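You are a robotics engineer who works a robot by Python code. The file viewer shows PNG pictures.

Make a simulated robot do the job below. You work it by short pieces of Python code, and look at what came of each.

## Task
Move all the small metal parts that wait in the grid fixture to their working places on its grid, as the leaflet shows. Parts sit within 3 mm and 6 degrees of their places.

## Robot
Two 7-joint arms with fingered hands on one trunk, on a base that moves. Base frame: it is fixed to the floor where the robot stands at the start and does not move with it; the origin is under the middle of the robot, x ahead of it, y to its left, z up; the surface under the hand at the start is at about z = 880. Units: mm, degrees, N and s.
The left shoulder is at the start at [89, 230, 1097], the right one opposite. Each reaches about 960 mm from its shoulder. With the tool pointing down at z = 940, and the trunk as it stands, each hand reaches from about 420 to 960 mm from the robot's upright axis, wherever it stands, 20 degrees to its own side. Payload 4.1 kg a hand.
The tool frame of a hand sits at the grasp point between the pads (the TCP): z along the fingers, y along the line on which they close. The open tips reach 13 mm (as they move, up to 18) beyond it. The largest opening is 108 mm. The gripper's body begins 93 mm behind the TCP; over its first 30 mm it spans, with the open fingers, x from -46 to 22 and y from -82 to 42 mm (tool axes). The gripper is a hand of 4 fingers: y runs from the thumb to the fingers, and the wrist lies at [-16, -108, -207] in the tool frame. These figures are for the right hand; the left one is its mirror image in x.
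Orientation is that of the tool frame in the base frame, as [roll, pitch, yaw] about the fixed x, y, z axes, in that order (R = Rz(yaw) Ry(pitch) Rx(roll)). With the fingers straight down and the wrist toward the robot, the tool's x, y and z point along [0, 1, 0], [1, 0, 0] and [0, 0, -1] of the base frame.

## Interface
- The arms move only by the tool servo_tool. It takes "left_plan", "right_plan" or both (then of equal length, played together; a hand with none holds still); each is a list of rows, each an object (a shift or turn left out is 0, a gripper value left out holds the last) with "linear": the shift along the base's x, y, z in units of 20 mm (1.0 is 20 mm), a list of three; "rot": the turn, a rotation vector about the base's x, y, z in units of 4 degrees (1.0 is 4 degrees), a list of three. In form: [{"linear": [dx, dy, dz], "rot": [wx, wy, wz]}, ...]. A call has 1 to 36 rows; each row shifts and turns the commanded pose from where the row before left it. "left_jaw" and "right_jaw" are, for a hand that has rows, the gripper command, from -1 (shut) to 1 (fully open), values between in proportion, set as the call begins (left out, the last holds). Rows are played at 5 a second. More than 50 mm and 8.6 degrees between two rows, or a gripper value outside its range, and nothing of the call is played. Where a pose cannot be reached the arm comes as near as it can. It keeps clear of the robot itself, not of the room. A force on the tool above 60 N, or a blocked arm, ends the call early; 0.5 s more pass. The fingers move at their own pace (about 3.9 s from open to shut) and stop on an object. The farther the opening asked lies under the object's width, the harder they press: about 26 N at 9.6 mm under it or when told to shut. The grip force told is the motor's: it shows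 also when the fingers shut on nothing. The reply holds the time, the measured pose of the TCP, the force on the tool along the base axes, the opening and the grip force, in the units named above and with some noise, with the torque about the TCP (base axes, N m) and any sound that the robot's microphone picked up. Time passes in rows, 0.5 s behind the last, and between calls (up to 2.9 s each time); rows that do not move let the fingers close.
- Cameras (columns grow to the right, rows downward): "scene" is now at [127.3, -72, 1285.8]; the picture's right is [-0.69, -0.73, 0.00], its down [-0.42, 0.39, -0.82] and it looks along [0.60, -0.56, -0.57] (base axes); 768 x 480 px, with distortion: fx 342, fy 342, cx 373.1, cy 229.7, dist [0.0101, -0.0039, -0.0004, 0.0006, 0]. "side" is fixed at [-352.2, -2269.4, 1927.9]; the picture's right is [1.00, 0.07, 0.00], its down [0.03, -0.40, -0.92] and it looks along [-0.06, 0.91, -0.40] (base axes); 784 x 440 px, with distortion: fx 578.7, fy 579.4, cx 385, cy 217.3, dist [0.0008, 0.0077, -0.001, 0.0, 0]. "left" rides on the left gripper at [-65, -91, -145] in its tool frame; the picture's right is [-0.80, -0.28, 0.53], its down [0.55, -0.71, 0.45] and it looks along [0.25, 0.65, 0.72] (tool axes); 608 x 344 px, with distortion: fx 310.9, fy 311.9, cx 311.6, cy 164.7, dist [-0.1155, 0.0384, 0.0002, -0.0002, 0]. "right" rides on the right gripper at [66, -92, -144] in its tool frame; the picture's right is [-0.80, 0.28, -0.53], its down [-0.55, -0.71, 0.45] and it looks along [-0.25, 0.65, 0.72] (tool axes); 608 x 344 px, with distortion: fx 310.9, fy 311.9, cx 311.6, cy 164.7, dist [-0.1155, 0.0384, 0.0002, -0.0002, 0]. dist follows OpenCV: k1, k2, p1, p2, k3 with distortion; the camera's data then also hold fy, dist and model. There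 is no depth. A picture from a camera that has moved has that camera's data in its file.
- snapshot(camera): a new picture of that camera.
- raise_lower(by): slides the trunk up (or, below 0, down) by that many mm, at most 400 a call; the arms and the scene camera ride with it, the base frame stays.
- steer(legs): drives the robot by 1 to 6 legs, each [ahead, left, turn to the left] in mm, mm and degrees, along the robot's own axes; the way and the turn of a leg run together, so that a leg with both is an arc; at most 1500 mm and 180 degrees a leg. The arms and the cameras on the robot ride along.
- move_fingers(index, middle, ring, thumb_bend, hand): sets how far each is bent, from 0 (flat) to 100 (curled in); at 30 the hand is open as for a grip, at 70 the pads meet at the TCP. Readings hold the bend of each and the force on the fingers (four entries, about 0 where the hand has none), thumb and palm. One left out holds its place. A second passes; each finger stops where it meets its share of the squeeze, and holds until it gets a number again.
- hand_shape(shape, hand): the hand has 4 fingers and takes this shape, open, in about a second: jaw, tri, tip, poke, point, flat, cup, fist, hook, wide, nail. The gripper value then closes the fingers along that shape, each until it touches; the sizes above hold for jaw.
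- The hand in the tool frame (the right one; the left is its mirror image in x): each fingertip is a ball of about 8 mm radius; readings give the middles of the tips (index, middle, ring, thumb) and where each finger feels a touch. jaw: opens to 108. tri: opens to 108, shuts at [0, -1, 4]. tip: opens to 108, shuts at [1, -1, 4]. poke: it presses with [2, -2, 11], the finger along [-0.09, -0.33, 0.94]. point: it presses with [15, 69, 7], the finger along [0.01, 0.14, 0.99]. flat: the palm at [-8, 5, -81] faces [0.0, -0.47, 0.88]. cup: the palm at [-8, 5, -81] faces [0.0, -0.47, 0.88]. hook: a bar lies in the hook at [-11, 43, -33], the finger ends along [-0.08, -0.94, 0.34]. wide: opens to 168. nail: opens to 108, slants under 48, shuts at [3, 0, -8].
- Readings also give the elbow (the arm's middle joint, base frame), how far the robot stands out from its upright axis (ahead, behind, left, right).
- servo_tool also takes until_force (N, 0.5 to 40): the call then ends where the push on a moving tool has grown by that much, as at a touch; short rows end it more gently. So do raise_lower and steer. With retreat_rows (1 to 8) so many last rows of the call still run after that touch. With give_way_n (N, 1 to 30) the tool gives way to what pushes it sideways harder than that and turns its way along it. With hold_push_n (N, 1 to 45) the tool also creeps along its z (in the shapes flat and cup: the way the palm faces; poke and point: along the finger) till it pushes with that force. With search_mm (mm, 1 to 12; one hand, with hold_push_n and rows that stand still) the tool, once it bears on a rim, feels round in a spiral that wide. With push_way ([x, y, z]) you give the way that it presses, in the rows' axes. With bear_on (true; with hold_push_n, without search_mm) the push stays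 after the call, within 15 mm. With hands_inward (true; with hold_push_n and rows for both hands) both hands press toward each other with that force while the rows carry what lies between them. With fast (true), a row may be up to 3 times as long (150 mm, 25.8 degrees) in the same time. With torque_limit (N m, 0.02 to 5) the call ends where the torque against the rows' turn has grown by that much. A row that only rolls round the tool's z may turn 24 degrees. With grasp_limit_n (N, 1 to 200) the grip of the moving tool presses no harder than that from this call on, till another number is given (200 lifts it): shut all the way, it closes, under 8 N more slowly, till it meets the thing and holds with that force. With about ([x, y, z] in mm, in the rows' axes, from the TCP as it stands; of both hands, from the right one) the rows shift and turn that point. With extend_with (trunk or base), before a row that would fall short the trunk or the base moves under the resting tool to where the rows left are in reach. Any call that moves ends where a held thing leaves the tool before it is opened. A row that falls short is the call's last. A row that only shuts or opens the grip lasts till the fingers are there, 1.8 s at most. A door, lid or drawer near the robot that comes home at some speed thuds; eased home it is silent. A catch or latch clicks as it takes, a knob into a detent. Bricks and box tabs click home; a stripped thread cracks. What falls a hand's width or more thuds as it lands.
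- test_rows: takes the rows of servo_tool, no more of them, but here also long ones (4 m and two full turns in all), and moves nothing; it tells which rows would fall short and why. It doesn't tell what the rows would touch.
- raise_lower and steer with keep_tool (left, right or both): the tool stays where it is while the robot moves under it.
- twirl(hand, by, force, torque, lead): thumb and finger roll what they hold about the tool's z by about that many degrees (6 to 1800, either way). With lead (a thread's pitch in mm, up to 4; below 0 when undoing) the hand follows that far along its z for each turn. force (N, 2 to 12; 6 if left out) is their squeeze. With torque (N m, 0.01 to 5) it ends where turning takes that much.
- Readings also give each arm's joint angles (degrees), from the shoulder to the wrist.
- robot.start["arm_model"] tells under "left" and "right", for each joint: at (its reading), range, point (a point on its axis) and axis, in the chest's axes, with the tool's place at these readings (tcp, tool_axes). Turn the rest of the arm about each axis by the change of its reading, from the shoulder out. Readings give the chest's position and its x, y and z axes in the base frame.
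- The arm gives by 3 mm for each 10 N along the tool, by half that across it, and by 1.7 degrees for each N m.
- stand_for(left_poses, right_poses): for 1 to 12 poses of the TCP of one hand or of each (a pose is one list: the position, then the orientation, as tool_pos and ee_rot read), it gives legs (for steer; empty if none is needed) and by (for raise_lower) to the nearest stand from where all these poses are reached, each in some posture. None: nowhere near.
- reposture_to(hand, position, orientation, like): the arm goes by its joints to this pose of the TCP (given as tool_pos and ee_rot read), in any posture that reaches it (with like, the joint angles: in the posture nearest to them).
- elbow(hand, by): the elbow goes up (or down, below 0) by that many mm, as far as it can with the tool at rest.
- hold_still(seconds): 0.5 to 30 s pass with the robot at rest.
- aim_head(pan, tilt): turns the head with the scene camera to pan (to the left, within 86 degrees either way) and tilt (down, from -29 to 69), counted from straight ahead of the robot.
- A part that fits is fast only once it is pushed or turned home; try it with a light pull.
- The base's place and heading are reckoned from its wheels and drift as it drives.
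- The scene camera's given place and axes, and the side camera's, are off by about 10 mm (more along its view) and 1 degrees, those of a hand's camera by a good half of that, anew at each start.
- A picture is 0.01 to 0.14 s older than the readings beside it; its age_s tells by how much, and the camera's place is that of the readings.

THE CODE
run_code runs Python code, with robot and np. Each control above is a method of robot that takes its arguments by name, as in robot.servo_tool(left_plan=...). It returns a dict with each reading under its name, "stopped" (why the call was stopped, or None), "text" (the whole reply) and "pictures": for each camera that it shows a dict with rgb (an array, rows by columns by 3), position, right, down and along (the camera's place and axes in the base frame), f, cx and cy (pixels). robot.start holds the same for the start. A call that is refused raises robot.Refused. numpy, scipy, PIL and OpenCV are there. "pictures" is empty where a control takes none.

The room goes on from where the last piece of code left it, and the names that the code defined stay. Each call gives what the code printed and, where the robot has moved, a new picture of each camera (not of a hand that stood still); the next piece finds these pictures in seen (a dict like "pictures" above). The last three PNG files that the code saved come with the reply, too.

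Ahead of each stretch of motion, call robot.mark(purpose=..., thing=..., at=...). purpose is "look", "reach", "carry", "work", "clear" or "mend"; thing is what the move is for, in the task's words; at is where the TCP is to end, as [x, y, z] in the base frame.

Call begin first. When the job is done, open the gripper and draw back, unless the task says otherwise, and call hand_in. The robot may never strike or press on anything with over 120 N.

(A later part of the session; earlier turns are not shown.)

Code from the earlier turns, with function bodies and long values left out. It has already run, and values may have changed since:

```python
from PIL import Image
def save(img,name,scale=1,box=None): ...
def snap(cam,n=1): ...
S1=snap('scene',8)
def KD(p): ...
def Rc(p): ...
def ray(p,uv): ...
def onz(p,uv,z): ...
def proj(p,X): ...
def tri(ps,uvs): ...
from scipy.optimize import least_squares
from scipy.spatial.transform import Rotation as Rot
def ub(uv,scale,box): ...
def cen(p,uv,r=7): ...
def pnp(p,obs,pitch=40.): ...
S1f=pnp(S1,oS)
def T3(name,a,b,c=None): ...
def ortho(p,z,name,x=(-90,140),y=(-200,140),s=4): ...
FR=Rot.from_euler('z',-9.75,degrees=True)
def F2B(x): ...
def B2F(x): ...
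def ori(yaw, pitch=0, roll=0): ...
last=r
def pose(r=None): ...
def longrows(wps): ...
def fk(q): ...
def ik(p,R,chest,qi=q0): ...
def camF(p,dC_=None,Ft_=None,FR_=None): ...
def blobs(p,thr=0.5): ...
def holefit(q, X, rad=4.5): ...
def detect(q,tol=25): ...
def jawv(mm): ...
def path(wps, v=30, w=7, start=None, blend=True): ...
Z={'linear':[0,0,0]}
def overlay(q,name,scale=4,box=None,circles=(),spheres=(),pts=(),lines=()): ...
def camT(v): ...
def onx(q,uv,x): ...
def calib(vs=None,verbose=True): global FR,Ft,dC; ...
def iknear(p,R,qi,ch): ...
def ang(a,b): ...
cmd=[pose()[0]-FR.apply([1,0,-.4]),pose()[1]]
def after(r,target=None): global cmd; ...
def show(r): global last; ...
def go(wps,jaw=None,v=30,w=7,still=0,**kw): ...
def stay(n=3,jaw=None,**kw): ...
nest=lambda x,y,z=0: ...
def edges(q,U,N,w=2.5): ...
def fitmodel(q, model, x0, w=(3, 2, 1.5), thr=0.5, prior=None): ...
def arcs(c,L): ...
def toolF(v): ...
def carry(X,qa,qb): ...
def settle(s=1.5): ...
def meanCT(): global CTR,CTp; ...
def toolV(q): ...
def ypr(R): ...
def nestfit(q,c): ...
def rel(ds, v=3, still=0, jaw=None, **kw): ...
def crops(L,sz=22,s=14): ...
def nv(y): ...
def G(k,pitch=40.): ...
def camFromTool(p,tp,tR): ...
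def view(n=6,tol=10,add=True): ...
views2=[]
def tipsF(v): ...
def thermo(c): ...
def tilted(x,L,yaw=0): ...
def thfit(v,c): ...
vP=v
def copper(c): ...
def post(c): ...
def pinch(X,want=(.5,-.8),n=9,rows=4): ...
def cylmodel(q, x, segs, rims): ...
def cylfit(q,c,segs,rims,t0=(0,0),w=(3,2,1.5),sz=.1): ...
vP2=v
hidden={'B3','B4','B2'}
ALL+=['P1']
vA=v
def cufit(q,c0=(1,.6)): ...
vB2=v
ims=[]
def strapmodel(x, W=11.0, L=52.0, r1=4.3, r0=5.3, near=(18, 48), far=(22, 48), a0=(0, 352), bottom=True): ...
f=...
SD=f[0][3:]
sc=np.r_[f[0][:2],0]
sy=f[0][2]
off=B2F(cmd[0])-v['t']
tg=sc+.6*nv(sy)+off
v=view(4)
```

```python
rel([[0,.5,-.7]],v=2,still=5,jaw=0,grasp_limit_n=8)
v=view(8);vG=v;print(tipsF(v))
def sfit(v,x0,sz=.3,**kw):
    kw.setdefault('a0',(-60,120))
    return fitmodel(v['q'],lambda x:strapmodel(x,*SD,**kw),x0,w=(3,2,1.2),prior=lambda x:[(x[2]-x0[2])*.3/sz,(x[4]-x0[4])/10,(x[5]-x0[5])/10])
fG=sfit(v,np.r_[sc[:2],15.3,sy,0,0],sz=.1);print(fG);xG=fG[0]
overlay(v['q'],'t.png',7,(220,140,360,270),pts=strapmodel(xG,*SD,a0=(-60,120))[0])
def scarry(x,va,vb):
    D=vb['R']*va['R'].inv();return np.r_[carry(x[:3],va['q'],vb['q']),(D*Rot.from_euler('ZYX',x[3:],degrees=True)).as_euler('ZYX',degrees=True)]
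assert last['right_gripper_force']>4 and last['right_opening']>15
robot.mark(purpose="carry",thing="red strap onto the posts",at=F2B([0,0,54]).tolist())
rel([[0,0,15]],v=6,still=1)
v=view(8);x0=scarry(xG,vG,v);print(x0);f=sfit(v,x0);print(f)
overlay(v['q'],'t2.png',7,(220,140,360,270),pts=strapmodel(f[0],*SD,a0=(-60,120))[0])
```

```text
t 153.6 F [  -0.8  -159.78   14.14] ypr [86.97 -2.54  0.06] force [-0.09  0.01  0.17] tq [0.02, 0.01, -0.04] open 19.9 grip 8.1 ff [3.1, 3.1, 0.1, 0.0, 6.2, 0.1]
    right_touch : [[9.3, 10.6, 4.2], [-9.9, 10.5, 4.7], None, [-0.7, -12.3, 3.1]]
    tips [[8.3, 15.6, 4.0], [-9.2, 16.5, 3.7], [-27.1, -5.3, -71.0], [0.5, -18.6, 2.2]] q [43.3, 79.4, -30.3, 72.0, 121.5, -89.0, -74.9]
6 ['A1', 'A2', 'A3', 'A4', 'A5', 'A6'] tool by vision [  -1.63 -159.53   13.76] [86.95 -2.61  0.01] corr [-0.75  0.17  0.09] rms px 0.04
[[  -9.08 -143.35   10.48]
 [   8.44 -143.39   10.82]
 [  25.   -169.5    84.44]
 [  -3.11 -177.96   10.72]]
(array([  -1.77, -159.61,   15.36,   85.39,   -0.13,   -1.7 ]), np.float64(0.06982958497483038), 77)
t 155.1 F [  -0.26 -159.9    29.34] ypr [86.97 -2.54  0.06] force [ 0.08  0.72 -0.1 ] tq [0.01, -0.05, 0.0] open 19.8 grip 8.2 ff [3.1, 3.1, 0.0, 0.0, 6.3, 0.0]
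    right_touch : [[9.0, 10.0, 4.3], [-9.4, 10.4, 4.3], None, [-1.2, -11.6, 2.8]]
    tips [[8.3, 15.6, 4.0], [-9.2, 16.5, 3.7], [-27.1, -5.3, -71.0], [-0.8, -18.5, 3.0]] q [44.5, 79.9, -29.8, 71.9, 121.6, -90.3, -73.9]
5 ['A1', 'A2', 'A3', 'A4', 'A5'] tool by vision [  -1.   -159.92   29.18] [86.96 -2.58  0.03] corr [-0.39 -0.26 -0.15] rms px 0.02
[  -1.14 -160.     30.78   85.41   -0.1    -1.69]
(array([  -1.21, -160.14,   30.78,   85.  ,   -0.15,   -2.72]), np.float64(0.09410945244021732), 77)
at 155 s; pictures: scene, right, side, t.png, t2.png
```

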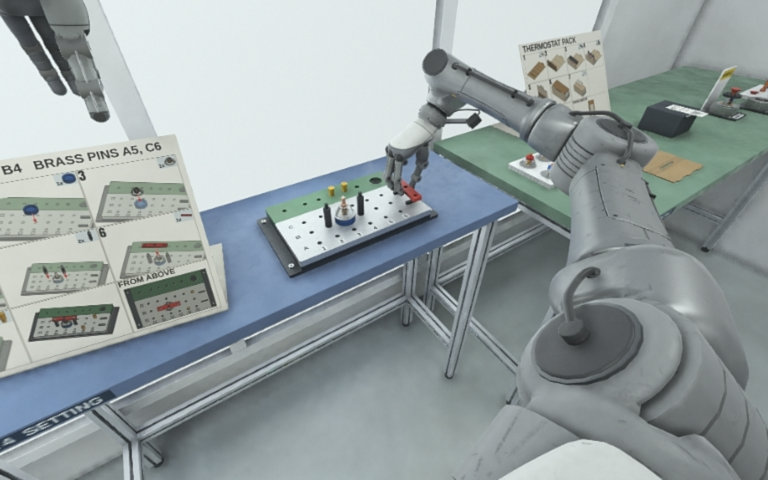

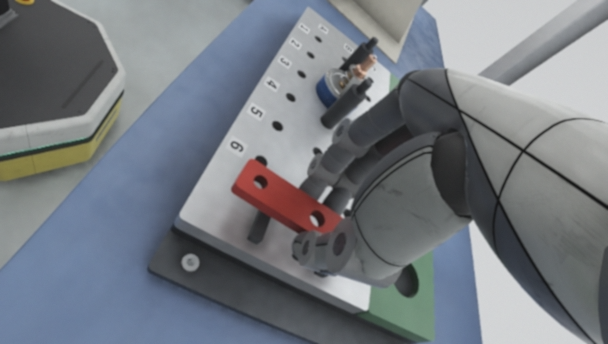

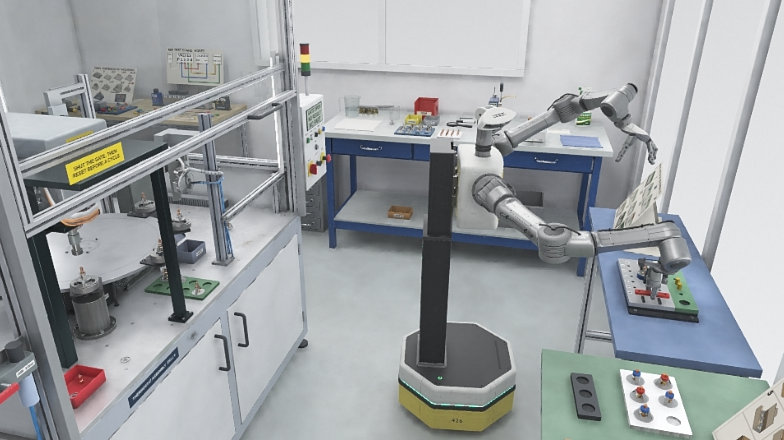

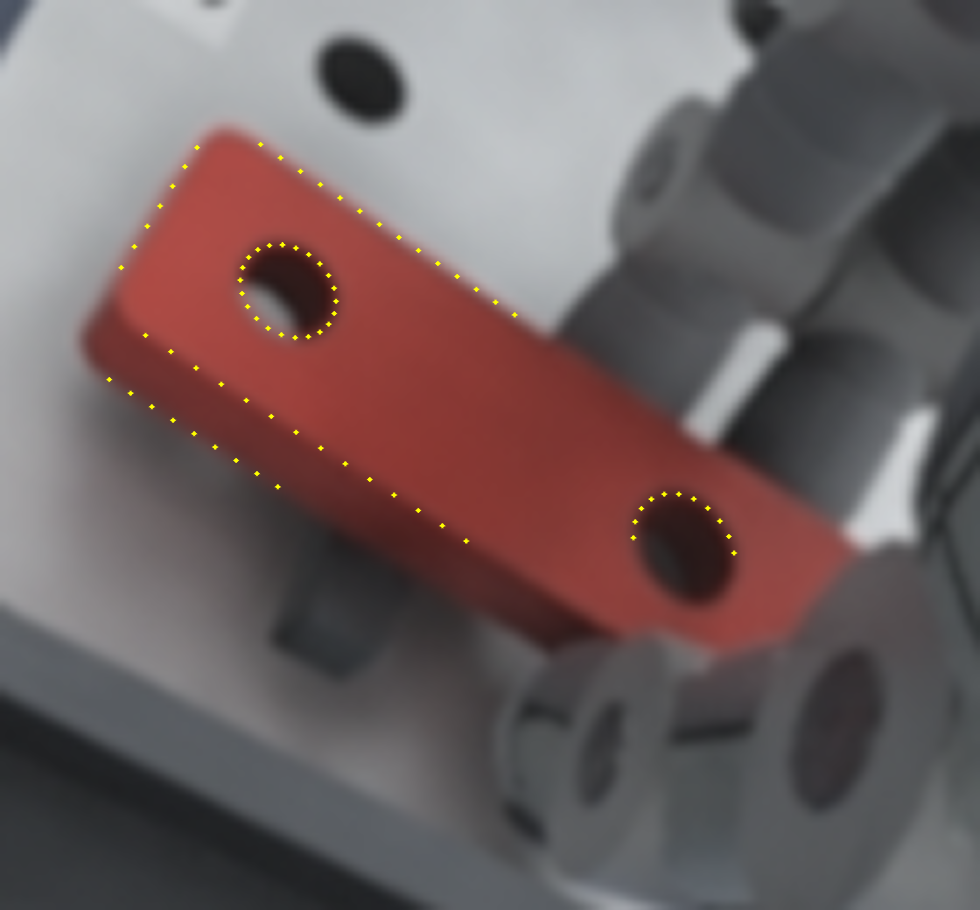

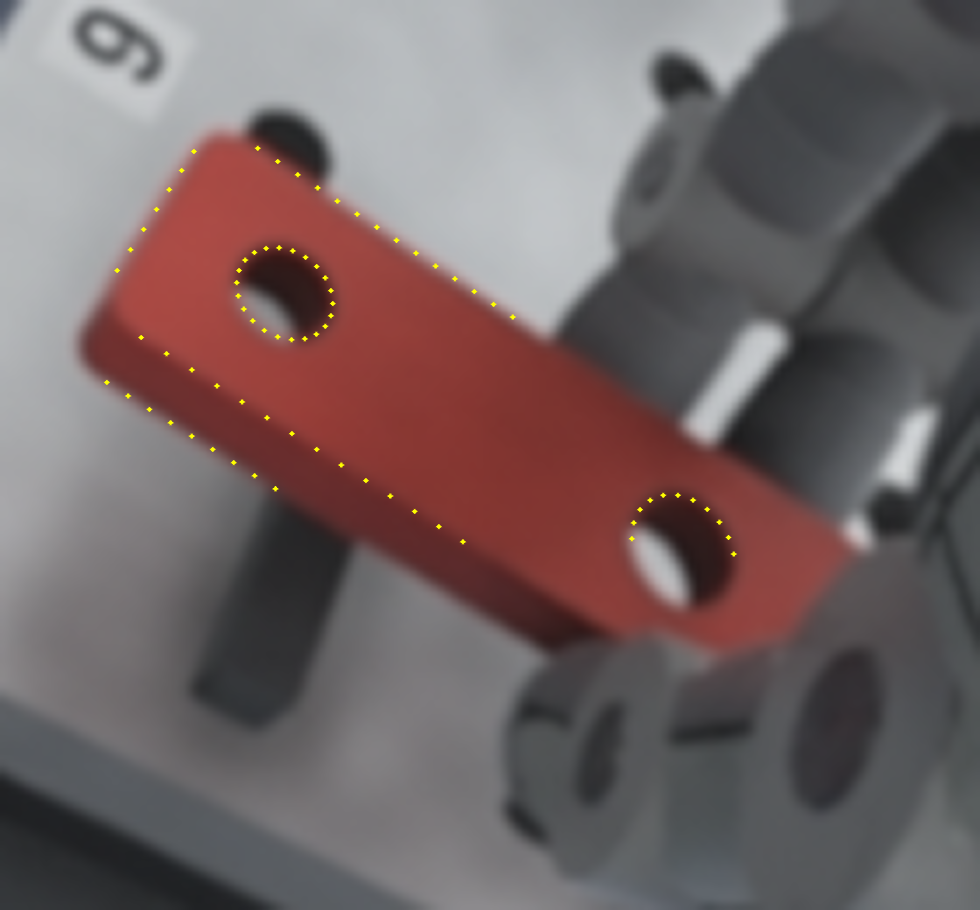

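```python
vL=v;vb=views2[-3]
print('before grip, same fit',sfit(vb,np.r_[sc[:2],15.3,sy,0,0],sz=.1))
f=fitmodel(vb['q'],lambda x:strapmodel(np.r_[x[0],x[1],15.3,x[2],0,0],*x[3:],a0=(0,352)),[-1.5,-160.4,87,*SD],w=(2,1.5,1));print(f)
for vv,x0 in ((vb,np.r_[sc[:2],15.3,sy,0,0]),(vG,np.r_[sc[:2],15.3,sy,0,0]),(vL,np.r_[-1.2,-160,30.72,86,0,0])):
    print('full circles',sfit(vv,x0,sz=.05,a0=(0,352)))
def sceneview(n=10):
    global Sq
    p=snap('scene',n)
    if 'Sq' not in globals():
        q=camF(p,np.zeros(6))
        # start from the offset that the first scene picture showed
        q1=camF(S1,np.zeros(6));D=Rc(S1f)@Rc(q1).T;d=Rc(q1)@(S1f['position']-q1['position'])
        q['position']=q['position']+d@Rc(q);q['right'],q['down'],q['along']=D@Rc(q)
    else:
        q=dict(Sq);q['rgb']=p['rgb']
    B=blobs(q,.6);o={}
    for k in ALL:
        if k in hidden: continue
        u=proj(q,G(k))[0];dd=np.linalg.norm(B-u,axis=1)
        if dd.min()<2.5: o[k]=cen(q,B[dd.argmin()],4)
    ks=list(o)
    def mk(x):
        r=dict(q);r['position']=q['position']+x[:3];r['right'],r['down'],r['along']=Rot.from_rotvec(x[3:],degrees=True).as_matrix()@Rc(q);return r
    s=least_squares(lambda x:np.r_[((proj(mk(x),[G(k) for k in ks])-[o[k] for k in ks])/.1).ravel(),x[:3]/3,x[3:]/.4],np.zeros(6),loss='cauchy')
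    Sq=mk(s.x);print('scene',len(ks),np.median(abs(s.fun[:-6]))*.1);return Sq
S=sceneview()
x=sfit(vL,np.r_[-1.2,-160,30.72,86,0,0],sz=.05,a0=(0,352))[0]
def strapline(x):
    R=Rot.from_euler('ZYX',x[3:6],degrees=True);W,L=SD[:2]
    return [R.apply([[W,L,z],[W,-L,z],[-W,-L,z],[-W,L,z],[W,L,z]])+x[:3] for z in (0,-8)],R.apply([[0,40,0],[0,0,0],[0,-40,0]])+x[:3]
l,h=strapline(x);overlay(S,'s.png',16,(378,160,438,215),lines=l,pts=h)
```

```text
before grip, same fit (array([  -1.5 , -160.31,   15.37,   85.66,   -0.85,   -1.81]), np.float64(0.07826675816766498), 77)
(array([  -1.55, -160.22,   86.95,   11.04,   52.55,    4.15,    5.05]), np.float64(0.11009321356579944), 87)
full circles (array([  -1.51, -160.22,   15.31,   85.88,   -0.81,   -1.58]), np.float64(0.08065932058793022), 88)
full circles (array([  -1.79, -159.43,   15.31,   85.88,    0.07,   -1.31]), np.float64(0.10067454790199892), 88)
full circles (array([  -1.24, -160.09,   30.71,   85.21,   -0.12,   -2.43]), np.float64(0.11462763333046411), 88)
scene 17 0.04373459979342442
at 155 s; pictures: s.png
```

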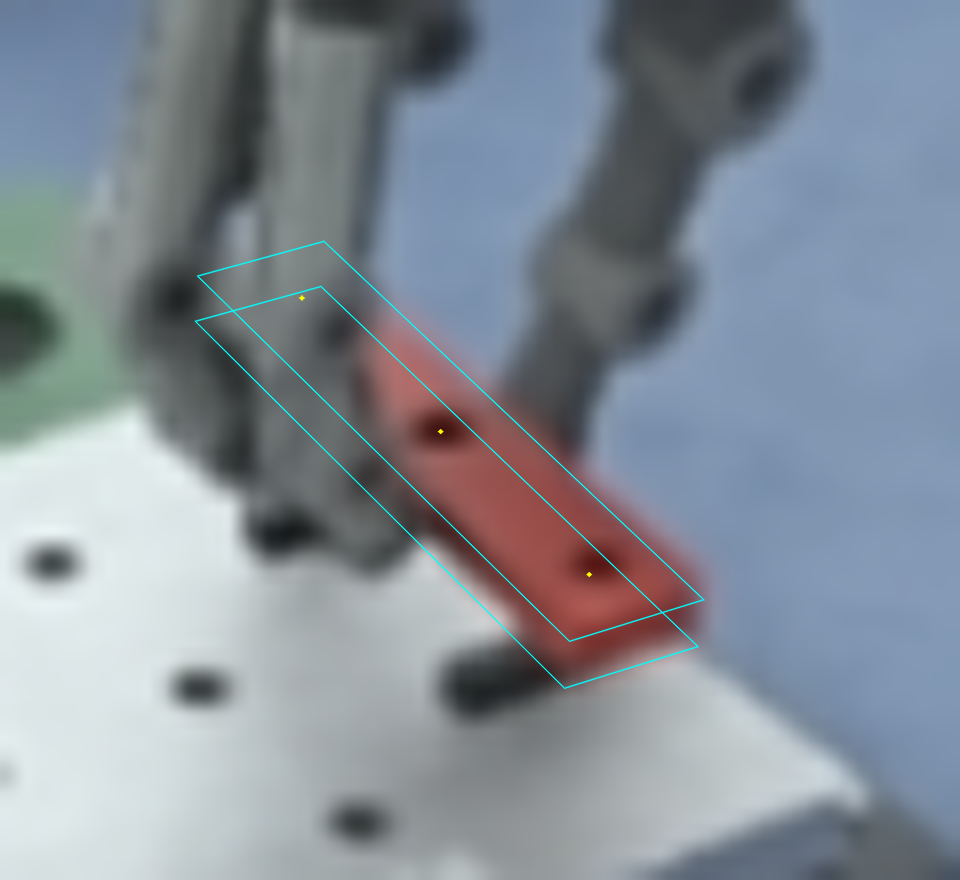

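```python
SD=f[0][3:]
xL=sfit(vL,np.r_[-1.2,-160,30.72,86,0,0],sz=.05,a0=(0,352))[0];print(xL,sfit(vb,np.r_[sc[:2],15.3,sy,0,0],sz=.05,a0=(0,352))[0])
O=(.65,-2.5,.7)
go([([0,-140,72],(65,-2.5,.2)),([0,-70,85],(22,-2.5,.5)),([.2,0,83],O),([.2,0,68.5],O)],v=17,w=7,still=1)
v=view(8);x0=scarry(xL,vL,v);print(x0);f=sfit(v,x0,sz=.05,a0=(0,352));print(f);x=f[0]
overlay(v['q'],'t2.png',7,(220,140,380,300),pts=strapmodel(x,*SD)[0],circles=[((0,y,58),3.2) for y in (-40,0,40)],lines=strapline(x)[0][:1])
S=sceneview();l,h=strapline(x);print(h);overlay(S,'s.png',16,(312,170,377,235),pts=h,circles=[((0,y,58),3.2) for y in (-40,0,40)])
```

```text
[  -1.15 -160.08   30.69   85.39   -0.01   -2.14] [  -1.43 -160.2    15.3    85.81   -0.77   -1.71]
t 159.0 F [ 0.55  0.02 69.76] ypr [ 0.74 -2.44  0.75] force [0.23 0.44 0.3 ] tq [-0.05, 0.0, -0.02] open 20.6 grip 7.8 ff [3.2, 3.0, 0.1, 0.0, 6.0, 0.0]
    right_touch : [[9.0, 9.9, 4.8], [-9.7, 10.0, 4.6], None, [-1.4, -12.1, 2.9]]
    tips [[8.3, 15.6, 4.0], [-9.2, 16.5, 3.7], [-27.1, -5.3, -71.0], [-0.8, -18.5, 3.0]] q [44.6, 86.0, -42.1, 125.6, 55.9, -69.7, 66.2]
11 ['A1', 'A2', 'A3', 'A4', 'B1', 'B5', 'B6', 'C1', 'N', 'P2', 'P1'] tool by vision [ 0.62  0.42 68.97] [ 0.66 -2.5   0.76] corr [ 0.23  0.28 -0.2 ] rms px 0.07
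[ 0.46  0.54 70.48 -0.88  0.09 -1.42]
(array([ 0.35,  0.31, 70.48, -0.58, -0.81,  0.23]), np.float64(0.1669274483407006), 88)
scene 16 0.0439856031823922
[[  0.75  40.31  70.64]
 [  0.35   0.31  70.48]
 [ -0.06 -39.69  70.32]]
at 159 s; pictures: scene, right, side, t2.png, s.png
```

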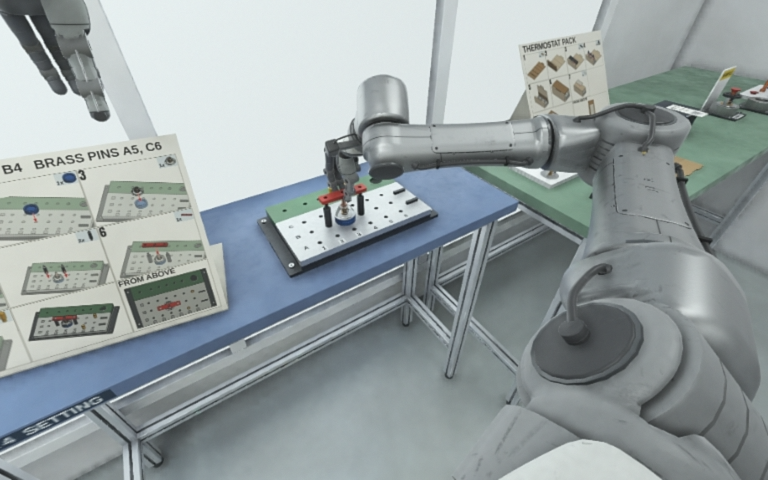

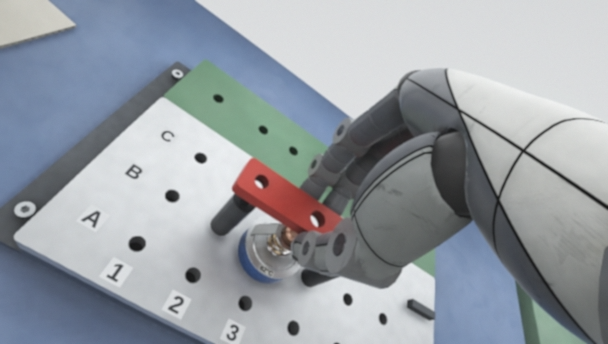

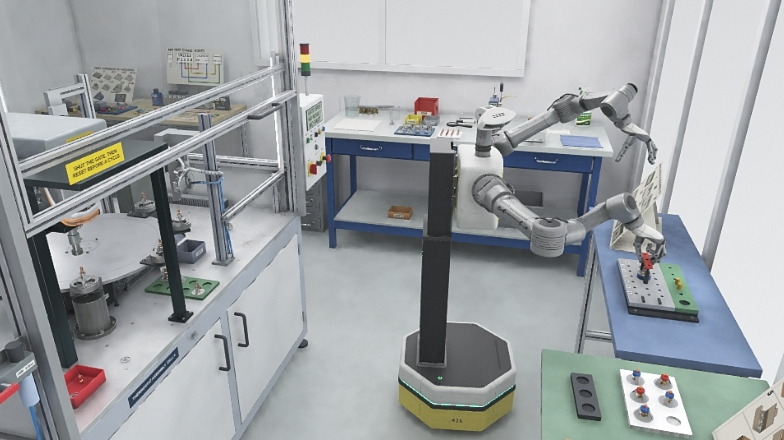

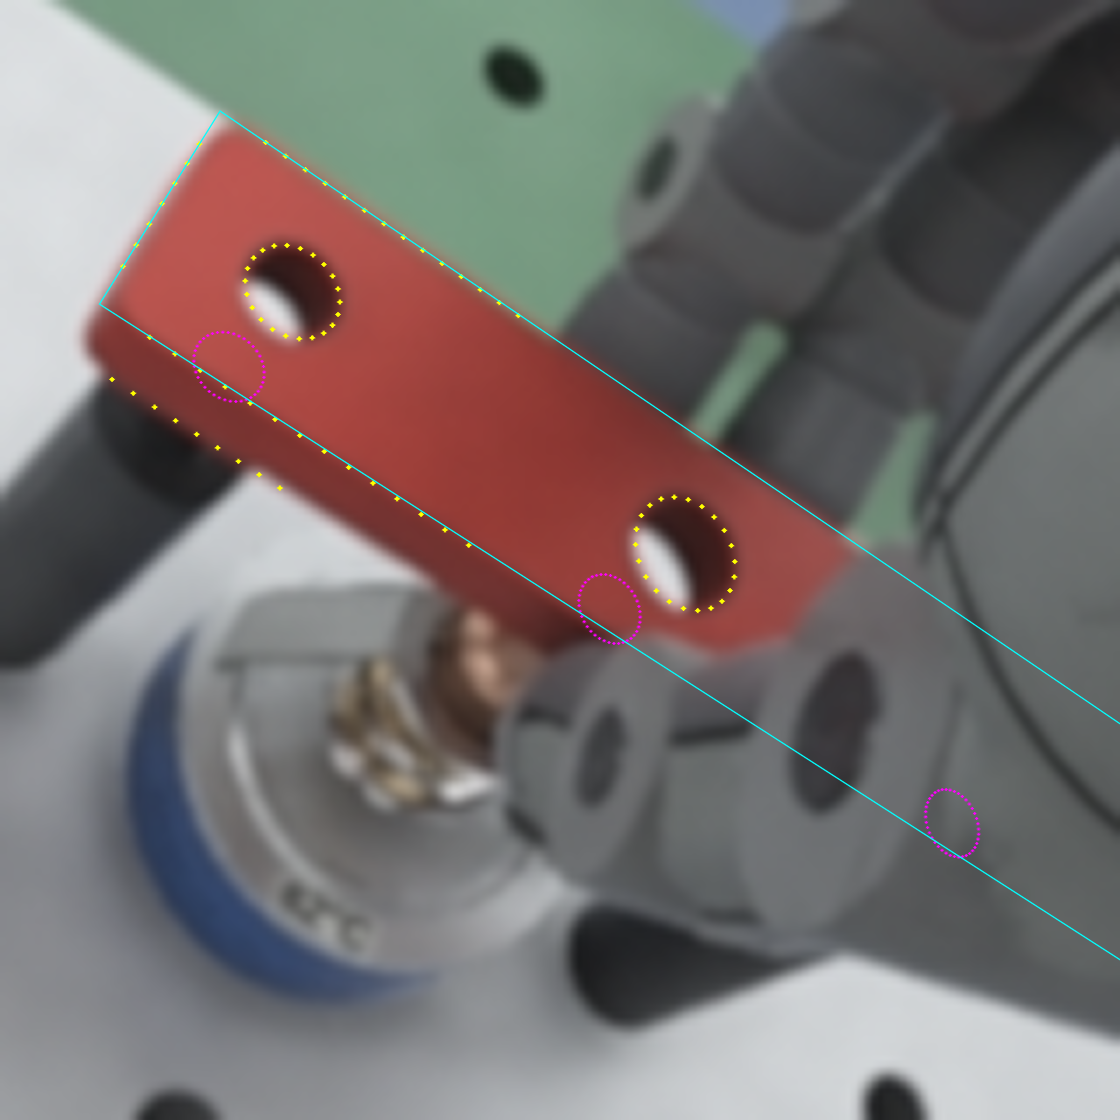

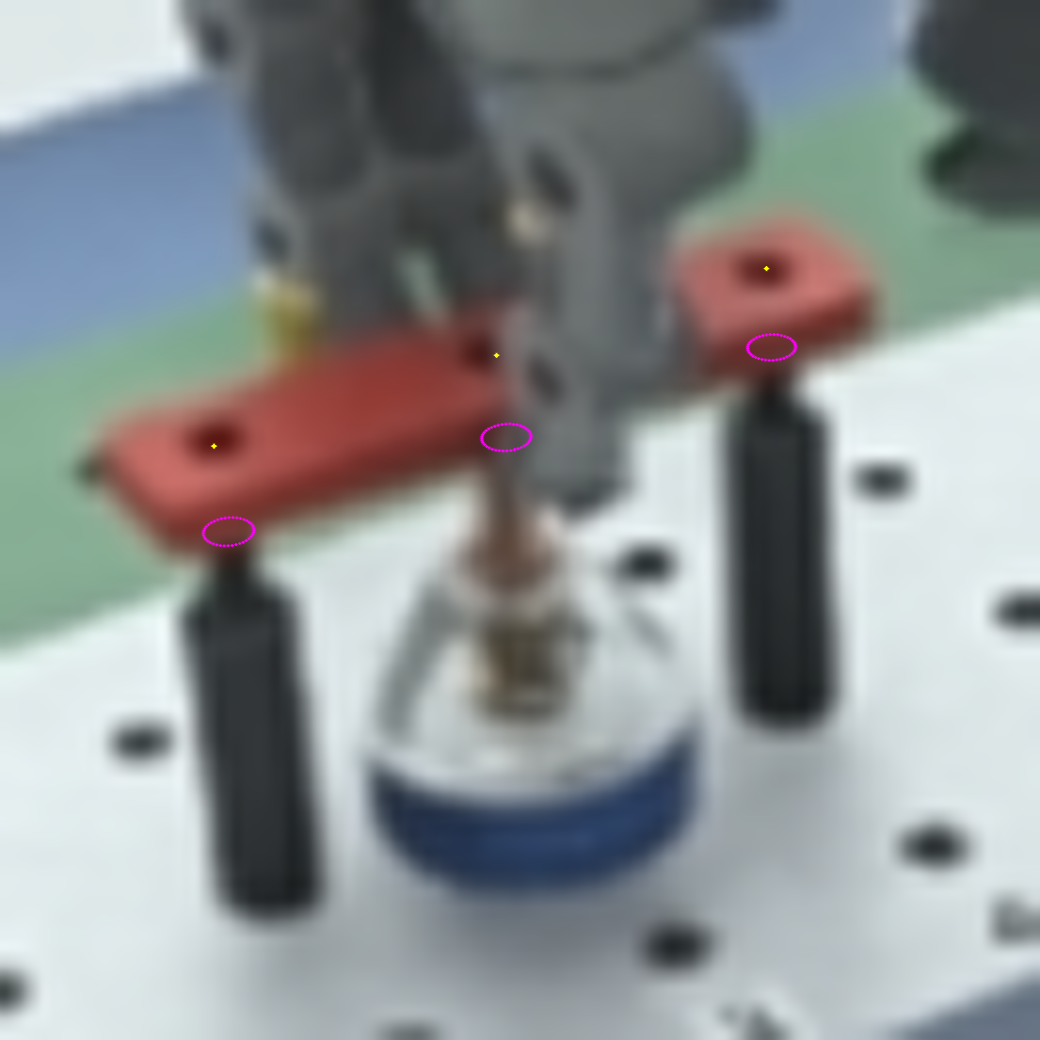

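```python
hh=proj(v['q'],strapline(x)[1][:2]);hs=ub([(214,439),(762,270)],16,(312,170))
def fj(y):
    h=strapline(np.r_[y[:4],0,y[4]])[1]
    return np.r_[((proj(v['q'],h[:2])-hh)/.2).ravel(),((proj(S,h[[0,2]])-hs)/.13).ravel(),(y[2]-70.5)/.4]
s=least_squares(fj,np.r_[x[:4],0]);print(s.x,s.fun,np.sqrt(np.diag(np.linalg.inv(s.jac.T@s.jac))));xJ=np.r_[s.x[:4],0,s.x[4]];vJ=v
print(strapline(xJ)[1])
```

```text
[ 0.07  0.54 70.9   0.56  1.71] [ 0.29  0.08 -0.19 -0.41  0.27  0.66  0.26  0.43  1.  ] [0.25 0.13 0.28 0.39 0.42]
[[ -0.32  40.52  72.09]
 [  0.07   0.54  70.9 ]
 [  0.46 -39.44  69.71]]
at 159 s; pictures: none, as the robot has not moved
```

```python
def relr(ds,rv,v=2,still=0,**kw):
    Rn=Rot.from_rotvec(FR.apply(rv),degrees=True)*cmd[1]
    W=[];p=cmd[0].copy()
    for d in ds: p=p+FR.apply(d);W.append((p,Rn))
    r=show(robot.servo_tool(right_plan=path(W,v,1.2,start=cmd)+[Z]*still,**kw));after(r,W[-1]);return r
relr([[.1,-.45,-2],[0,0,-16.5]],[-1.3,0,-.45],v=1.7,until_force=3)
v=view(8);x0=scarry(xJ,vJ,v);print(x0);f=sfit(v,x0,sz=.05,a0=(0,352));print(f);x=f[0]
overlay(v['q'],'t2.png',7,(220,140,380,300),pts=strapmodel(np.r_[0,0,55,0,0,0],*SD)[0])
S=sceneview();l,h=strapline(x0);print(h);overlay(S,'s.png',16,(312,170,377,235),pts=h)
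```

```text
t 162.1 F [-0.5  -0.45 53.16] ypr [ 0.7  -2.24 -0.75] force [ 0.92 -0.05  1.7 ] tq [0.02, -0.03, 0.01] open 19.5 grip 8.1 ff [3.5, 3.7, 0.0, 0.1, 6.3, 0.0]
    right_touch : [[9.3, 9.9, 3.8], [-8.9, 10.6, 3.7], None, [-0.8, -12.3, 3.4]]
    tips [[8.3, 15.6, 4.0], [-9.2, 16.5, 3.7], [-27.1, -5.3, -71.0], [-0.8, -18.5, 3.0]] q [43.4, 84.8, -43.3, 125.7, 52.8, -70.1, 66.7]
11 ['A1', 'A2', 'A3', 'A4', 'B1', 'B5', 'B6', 'C1', 'N', 'P2', 'P1'] tool by vision [-0.33 -0.54 51.67] [ 0.68 -2.42 -0.7 ] corr [-0.27  0.27 -0.65] rms px 0.07
[-0.88 -0.37 53.6   0.51  0.08  0.25]
(array([-0.49, -0.37, 53.6 ,  0.02, -0.17, -0.79]), np.float64(0.15540433166669218), 82)
scene 16 0.04919091263938924
[[ -1.24  39.63  53.77]
 [ -0.88  -0.37  53.6 ]
 [ -0.52 -40.37  53.42]]
at 162 s; pictures: scene, right, side, t2.png, s.png
```

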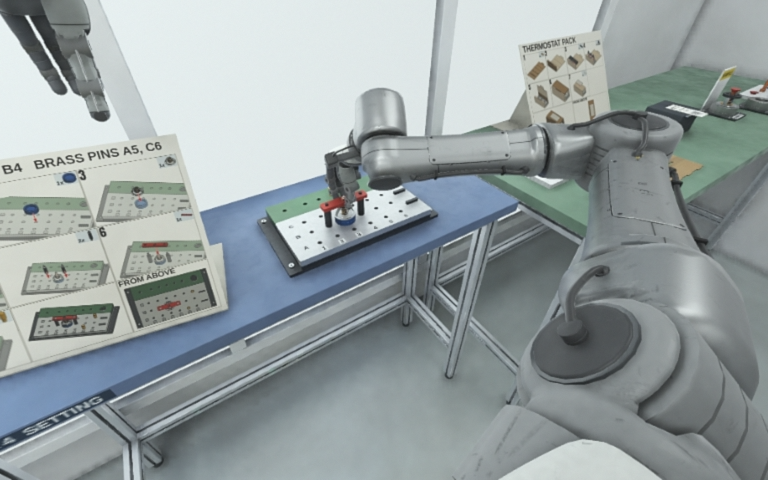

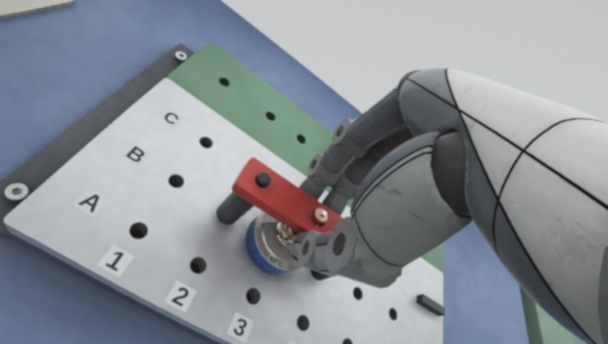

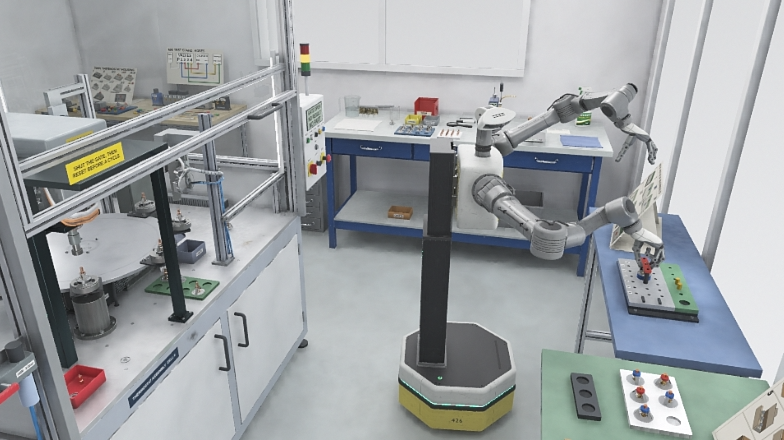

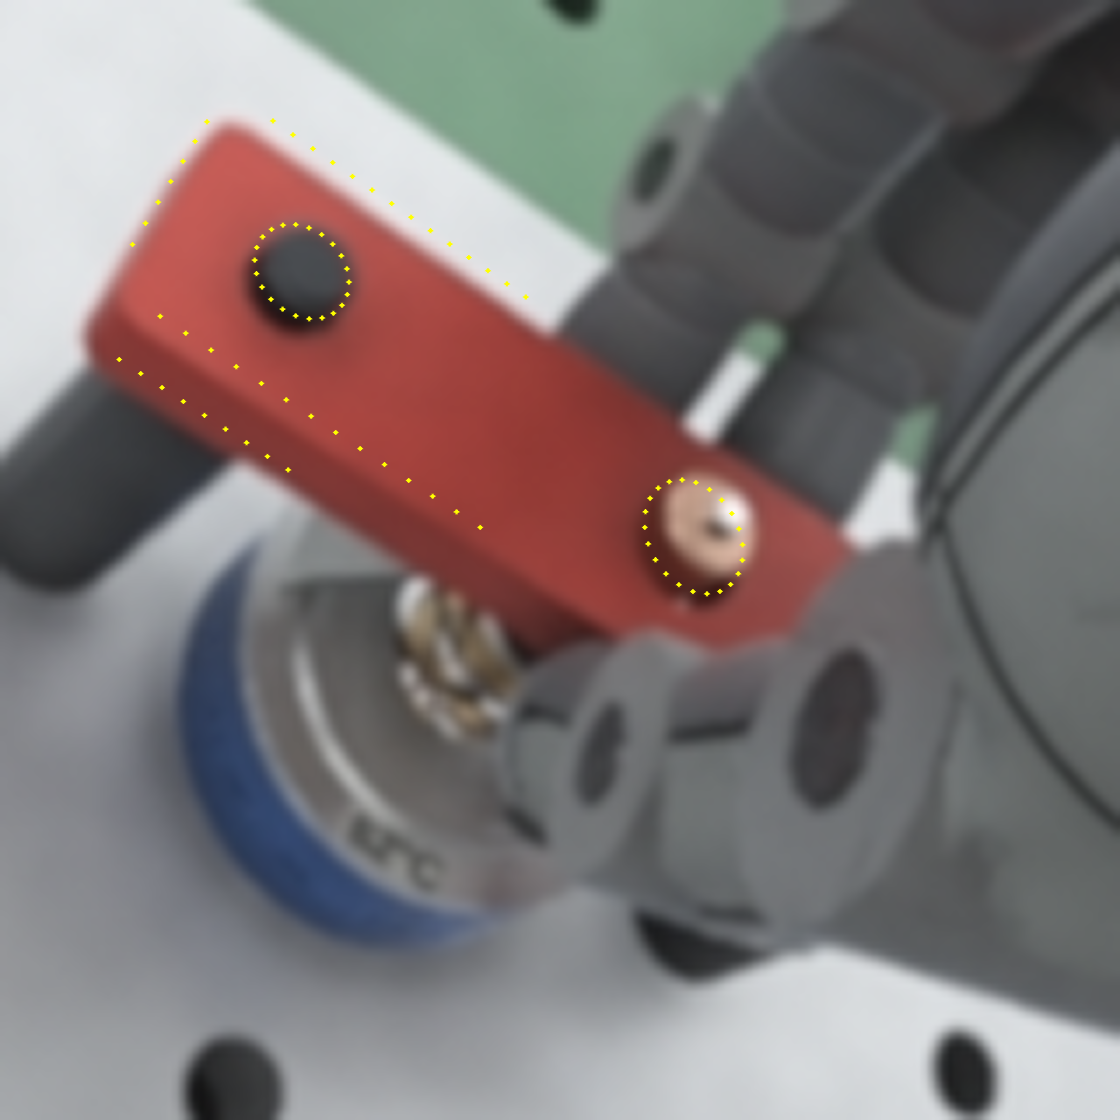

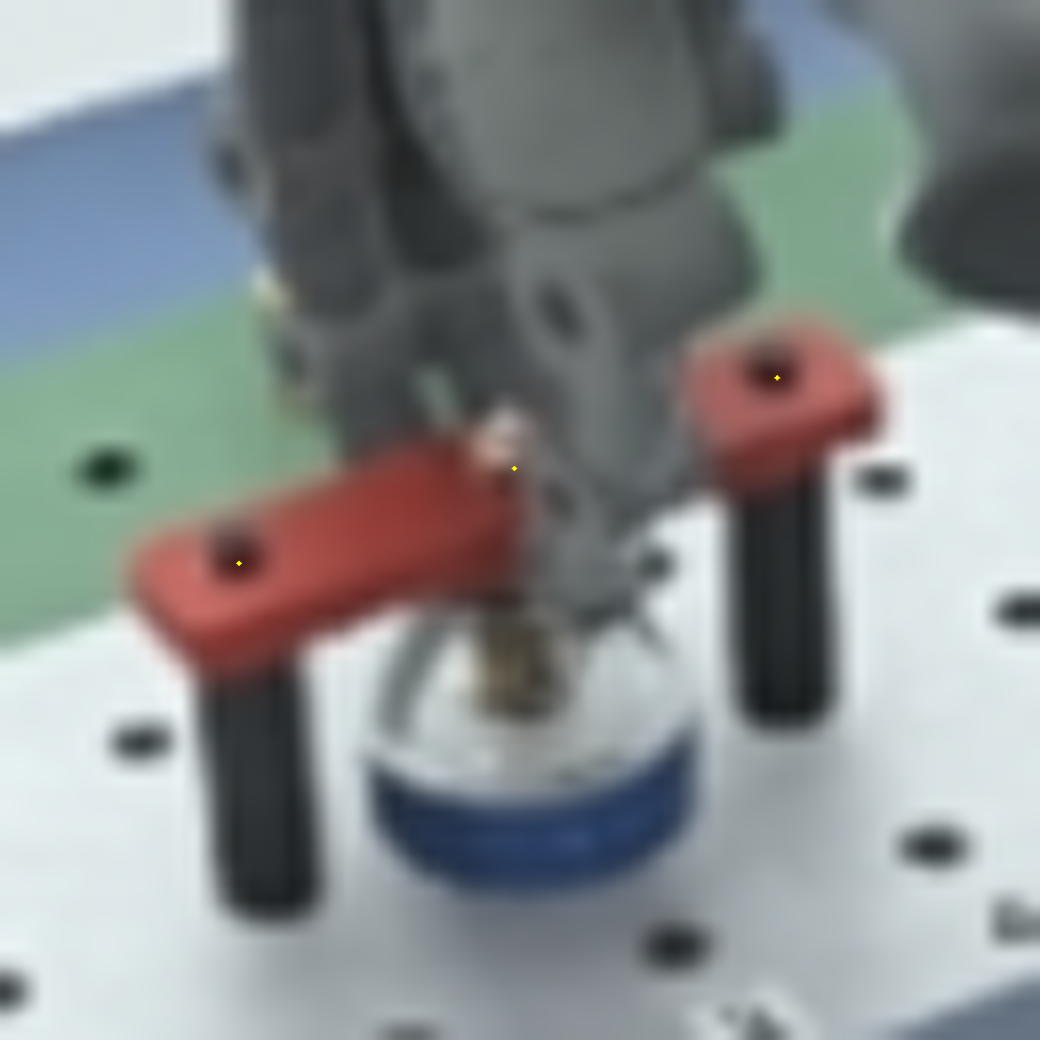

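```python
robot.mark(purpose="clear",thing="red strap",at=F2B([0,0,85]).tolist())
stay(3,jaw=38)
robot.mark(purpose="reach",thing="first brass pin",at=F2B([106,-20.5,17]).tolist())
go([([0,-.4,86],(.7,-2.3)),([48,-14,86],(-3,-1))],v=20,jaw=60)
show(robot.hand_shape(shape='tip',hand='right'))
v=view(8);vF1=v
overlay(v['q'],'t2.png',5,(120,170,360,344),lines=strapline(np.r_[0,0,54,0,0,0])[0][:1],circles=[((0,y,58),3.2) for y in (-40,0,40)])
O=(-6,-.8)
go([([98,-20,60],O),([106,-20.8,44],O),([106,-20.8,34],O)],v=9,jaw=26,still=3)
v=view(8)
def brass(c): return [(np.array(c)+[0,0,0],7),(np.array(c)+[0,0,20],7)]
overlay(v['q'],'t.png',6,(220,140,380,300),circles=brass([105,-20,0]),spheres=[(t,7) for t in tipsF(v)[[0,3]]])
```

```text
t 163.9 F [ 0.21 -0.43 51.06] ypr [ 0.7  -2.24 -0.75] force [0.21 0.03 0.49] tq [-0.01, 0.0, -0.02] open 38.5 grip 0.0 ff [0.0, 0.1, 0.1, 0.1, 0.0, 0.0]
    tips [[9.8, 26.7, 3.7], [-9.5, 27.0, 3.9], [-27.4, -6.7, -59.7], [-1.9, -27.1, 3.5]] q [43.4, 84.8, -43.3, 125.7, 52.8, -70.1, 66.7]
t 165.5 F [ 47.02 -14.01  84.3 ] ypr [-3.03 -0.84  0.04] force [-0.84  0.16 -0.8 ] tq [0.01, -0.03, -0.01] open 59.1 grip 0.1 ff [0.0, 0.0, 0.0, 0.1, 0.0, 0.0]
    tips [[10.3, 38.6, 4.0], [-8.7, 36.4, 4.1], [-27.4, -6.7, -59.7], [-3.0, -37.7, 2.9]] q [50.8, 80.7, -43.0, 115.4, 58.8, -74.8, 61.5]
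t 166.4 F [ 46.81 -13.95  84.2 ] ypr [-3.03 -0.94 -0.06] force [-0.58  0.41  0.  ] tq [0.01, 0.01, 0.01] open 101.0 grip 0.1 ff [0.0, 0.1, 0.0, 0.1, 0.0, 0.0]
    tips [[0.1, 60.7, 3.1], [-10.1, -3.5, -49.3], [-27.4, -6.7, -59.7], [-7.1, -60.5, 2.1]] q [50.7, 80.7, -43.0, 115.5, 58.6, -74.7, 61.5]
9 ['A1', 'B1', 'C1', 'C2', 'C3', 'C4', 'N', 'P2', 'P1'] tool by vision [ 46.4  -14.1   84.69] [-3.06 -0.93 -0.03] corr [ 0.07 -0.06  0.19] rms px 0.06
t 171.8 F [106.26 -21.82  32.54] ypr [-5.93 -0.84 -0.06] force [ 0.38 -0.13  0.1 ] tq [0.0, 0.01, 0.0] open 26.7 grip 0.1 ff [0.0, 0.0, 0.0, 0.0, 0.0, 0.1]
    tips [[-0.2, 20.7, 4.2], [-10.2, -4.0, -50.7], [-27.4, -6.7, -59.7], [-0.5, -21.1, 3.4]] q [51.9, 72.3, -47.6, 102.4, 52.8, -71.3, 59.1]
5 ['C1', 'C2', 'N', 'P2', 'P1'] tool by vision [106.41 -21.19  33.66] [-5.89 -0.83 -0.18] corr [-0.12  0.12  0.81] rms px 0.08
at 172 s; pictures: scene, right, side, t2.png, t.png
```

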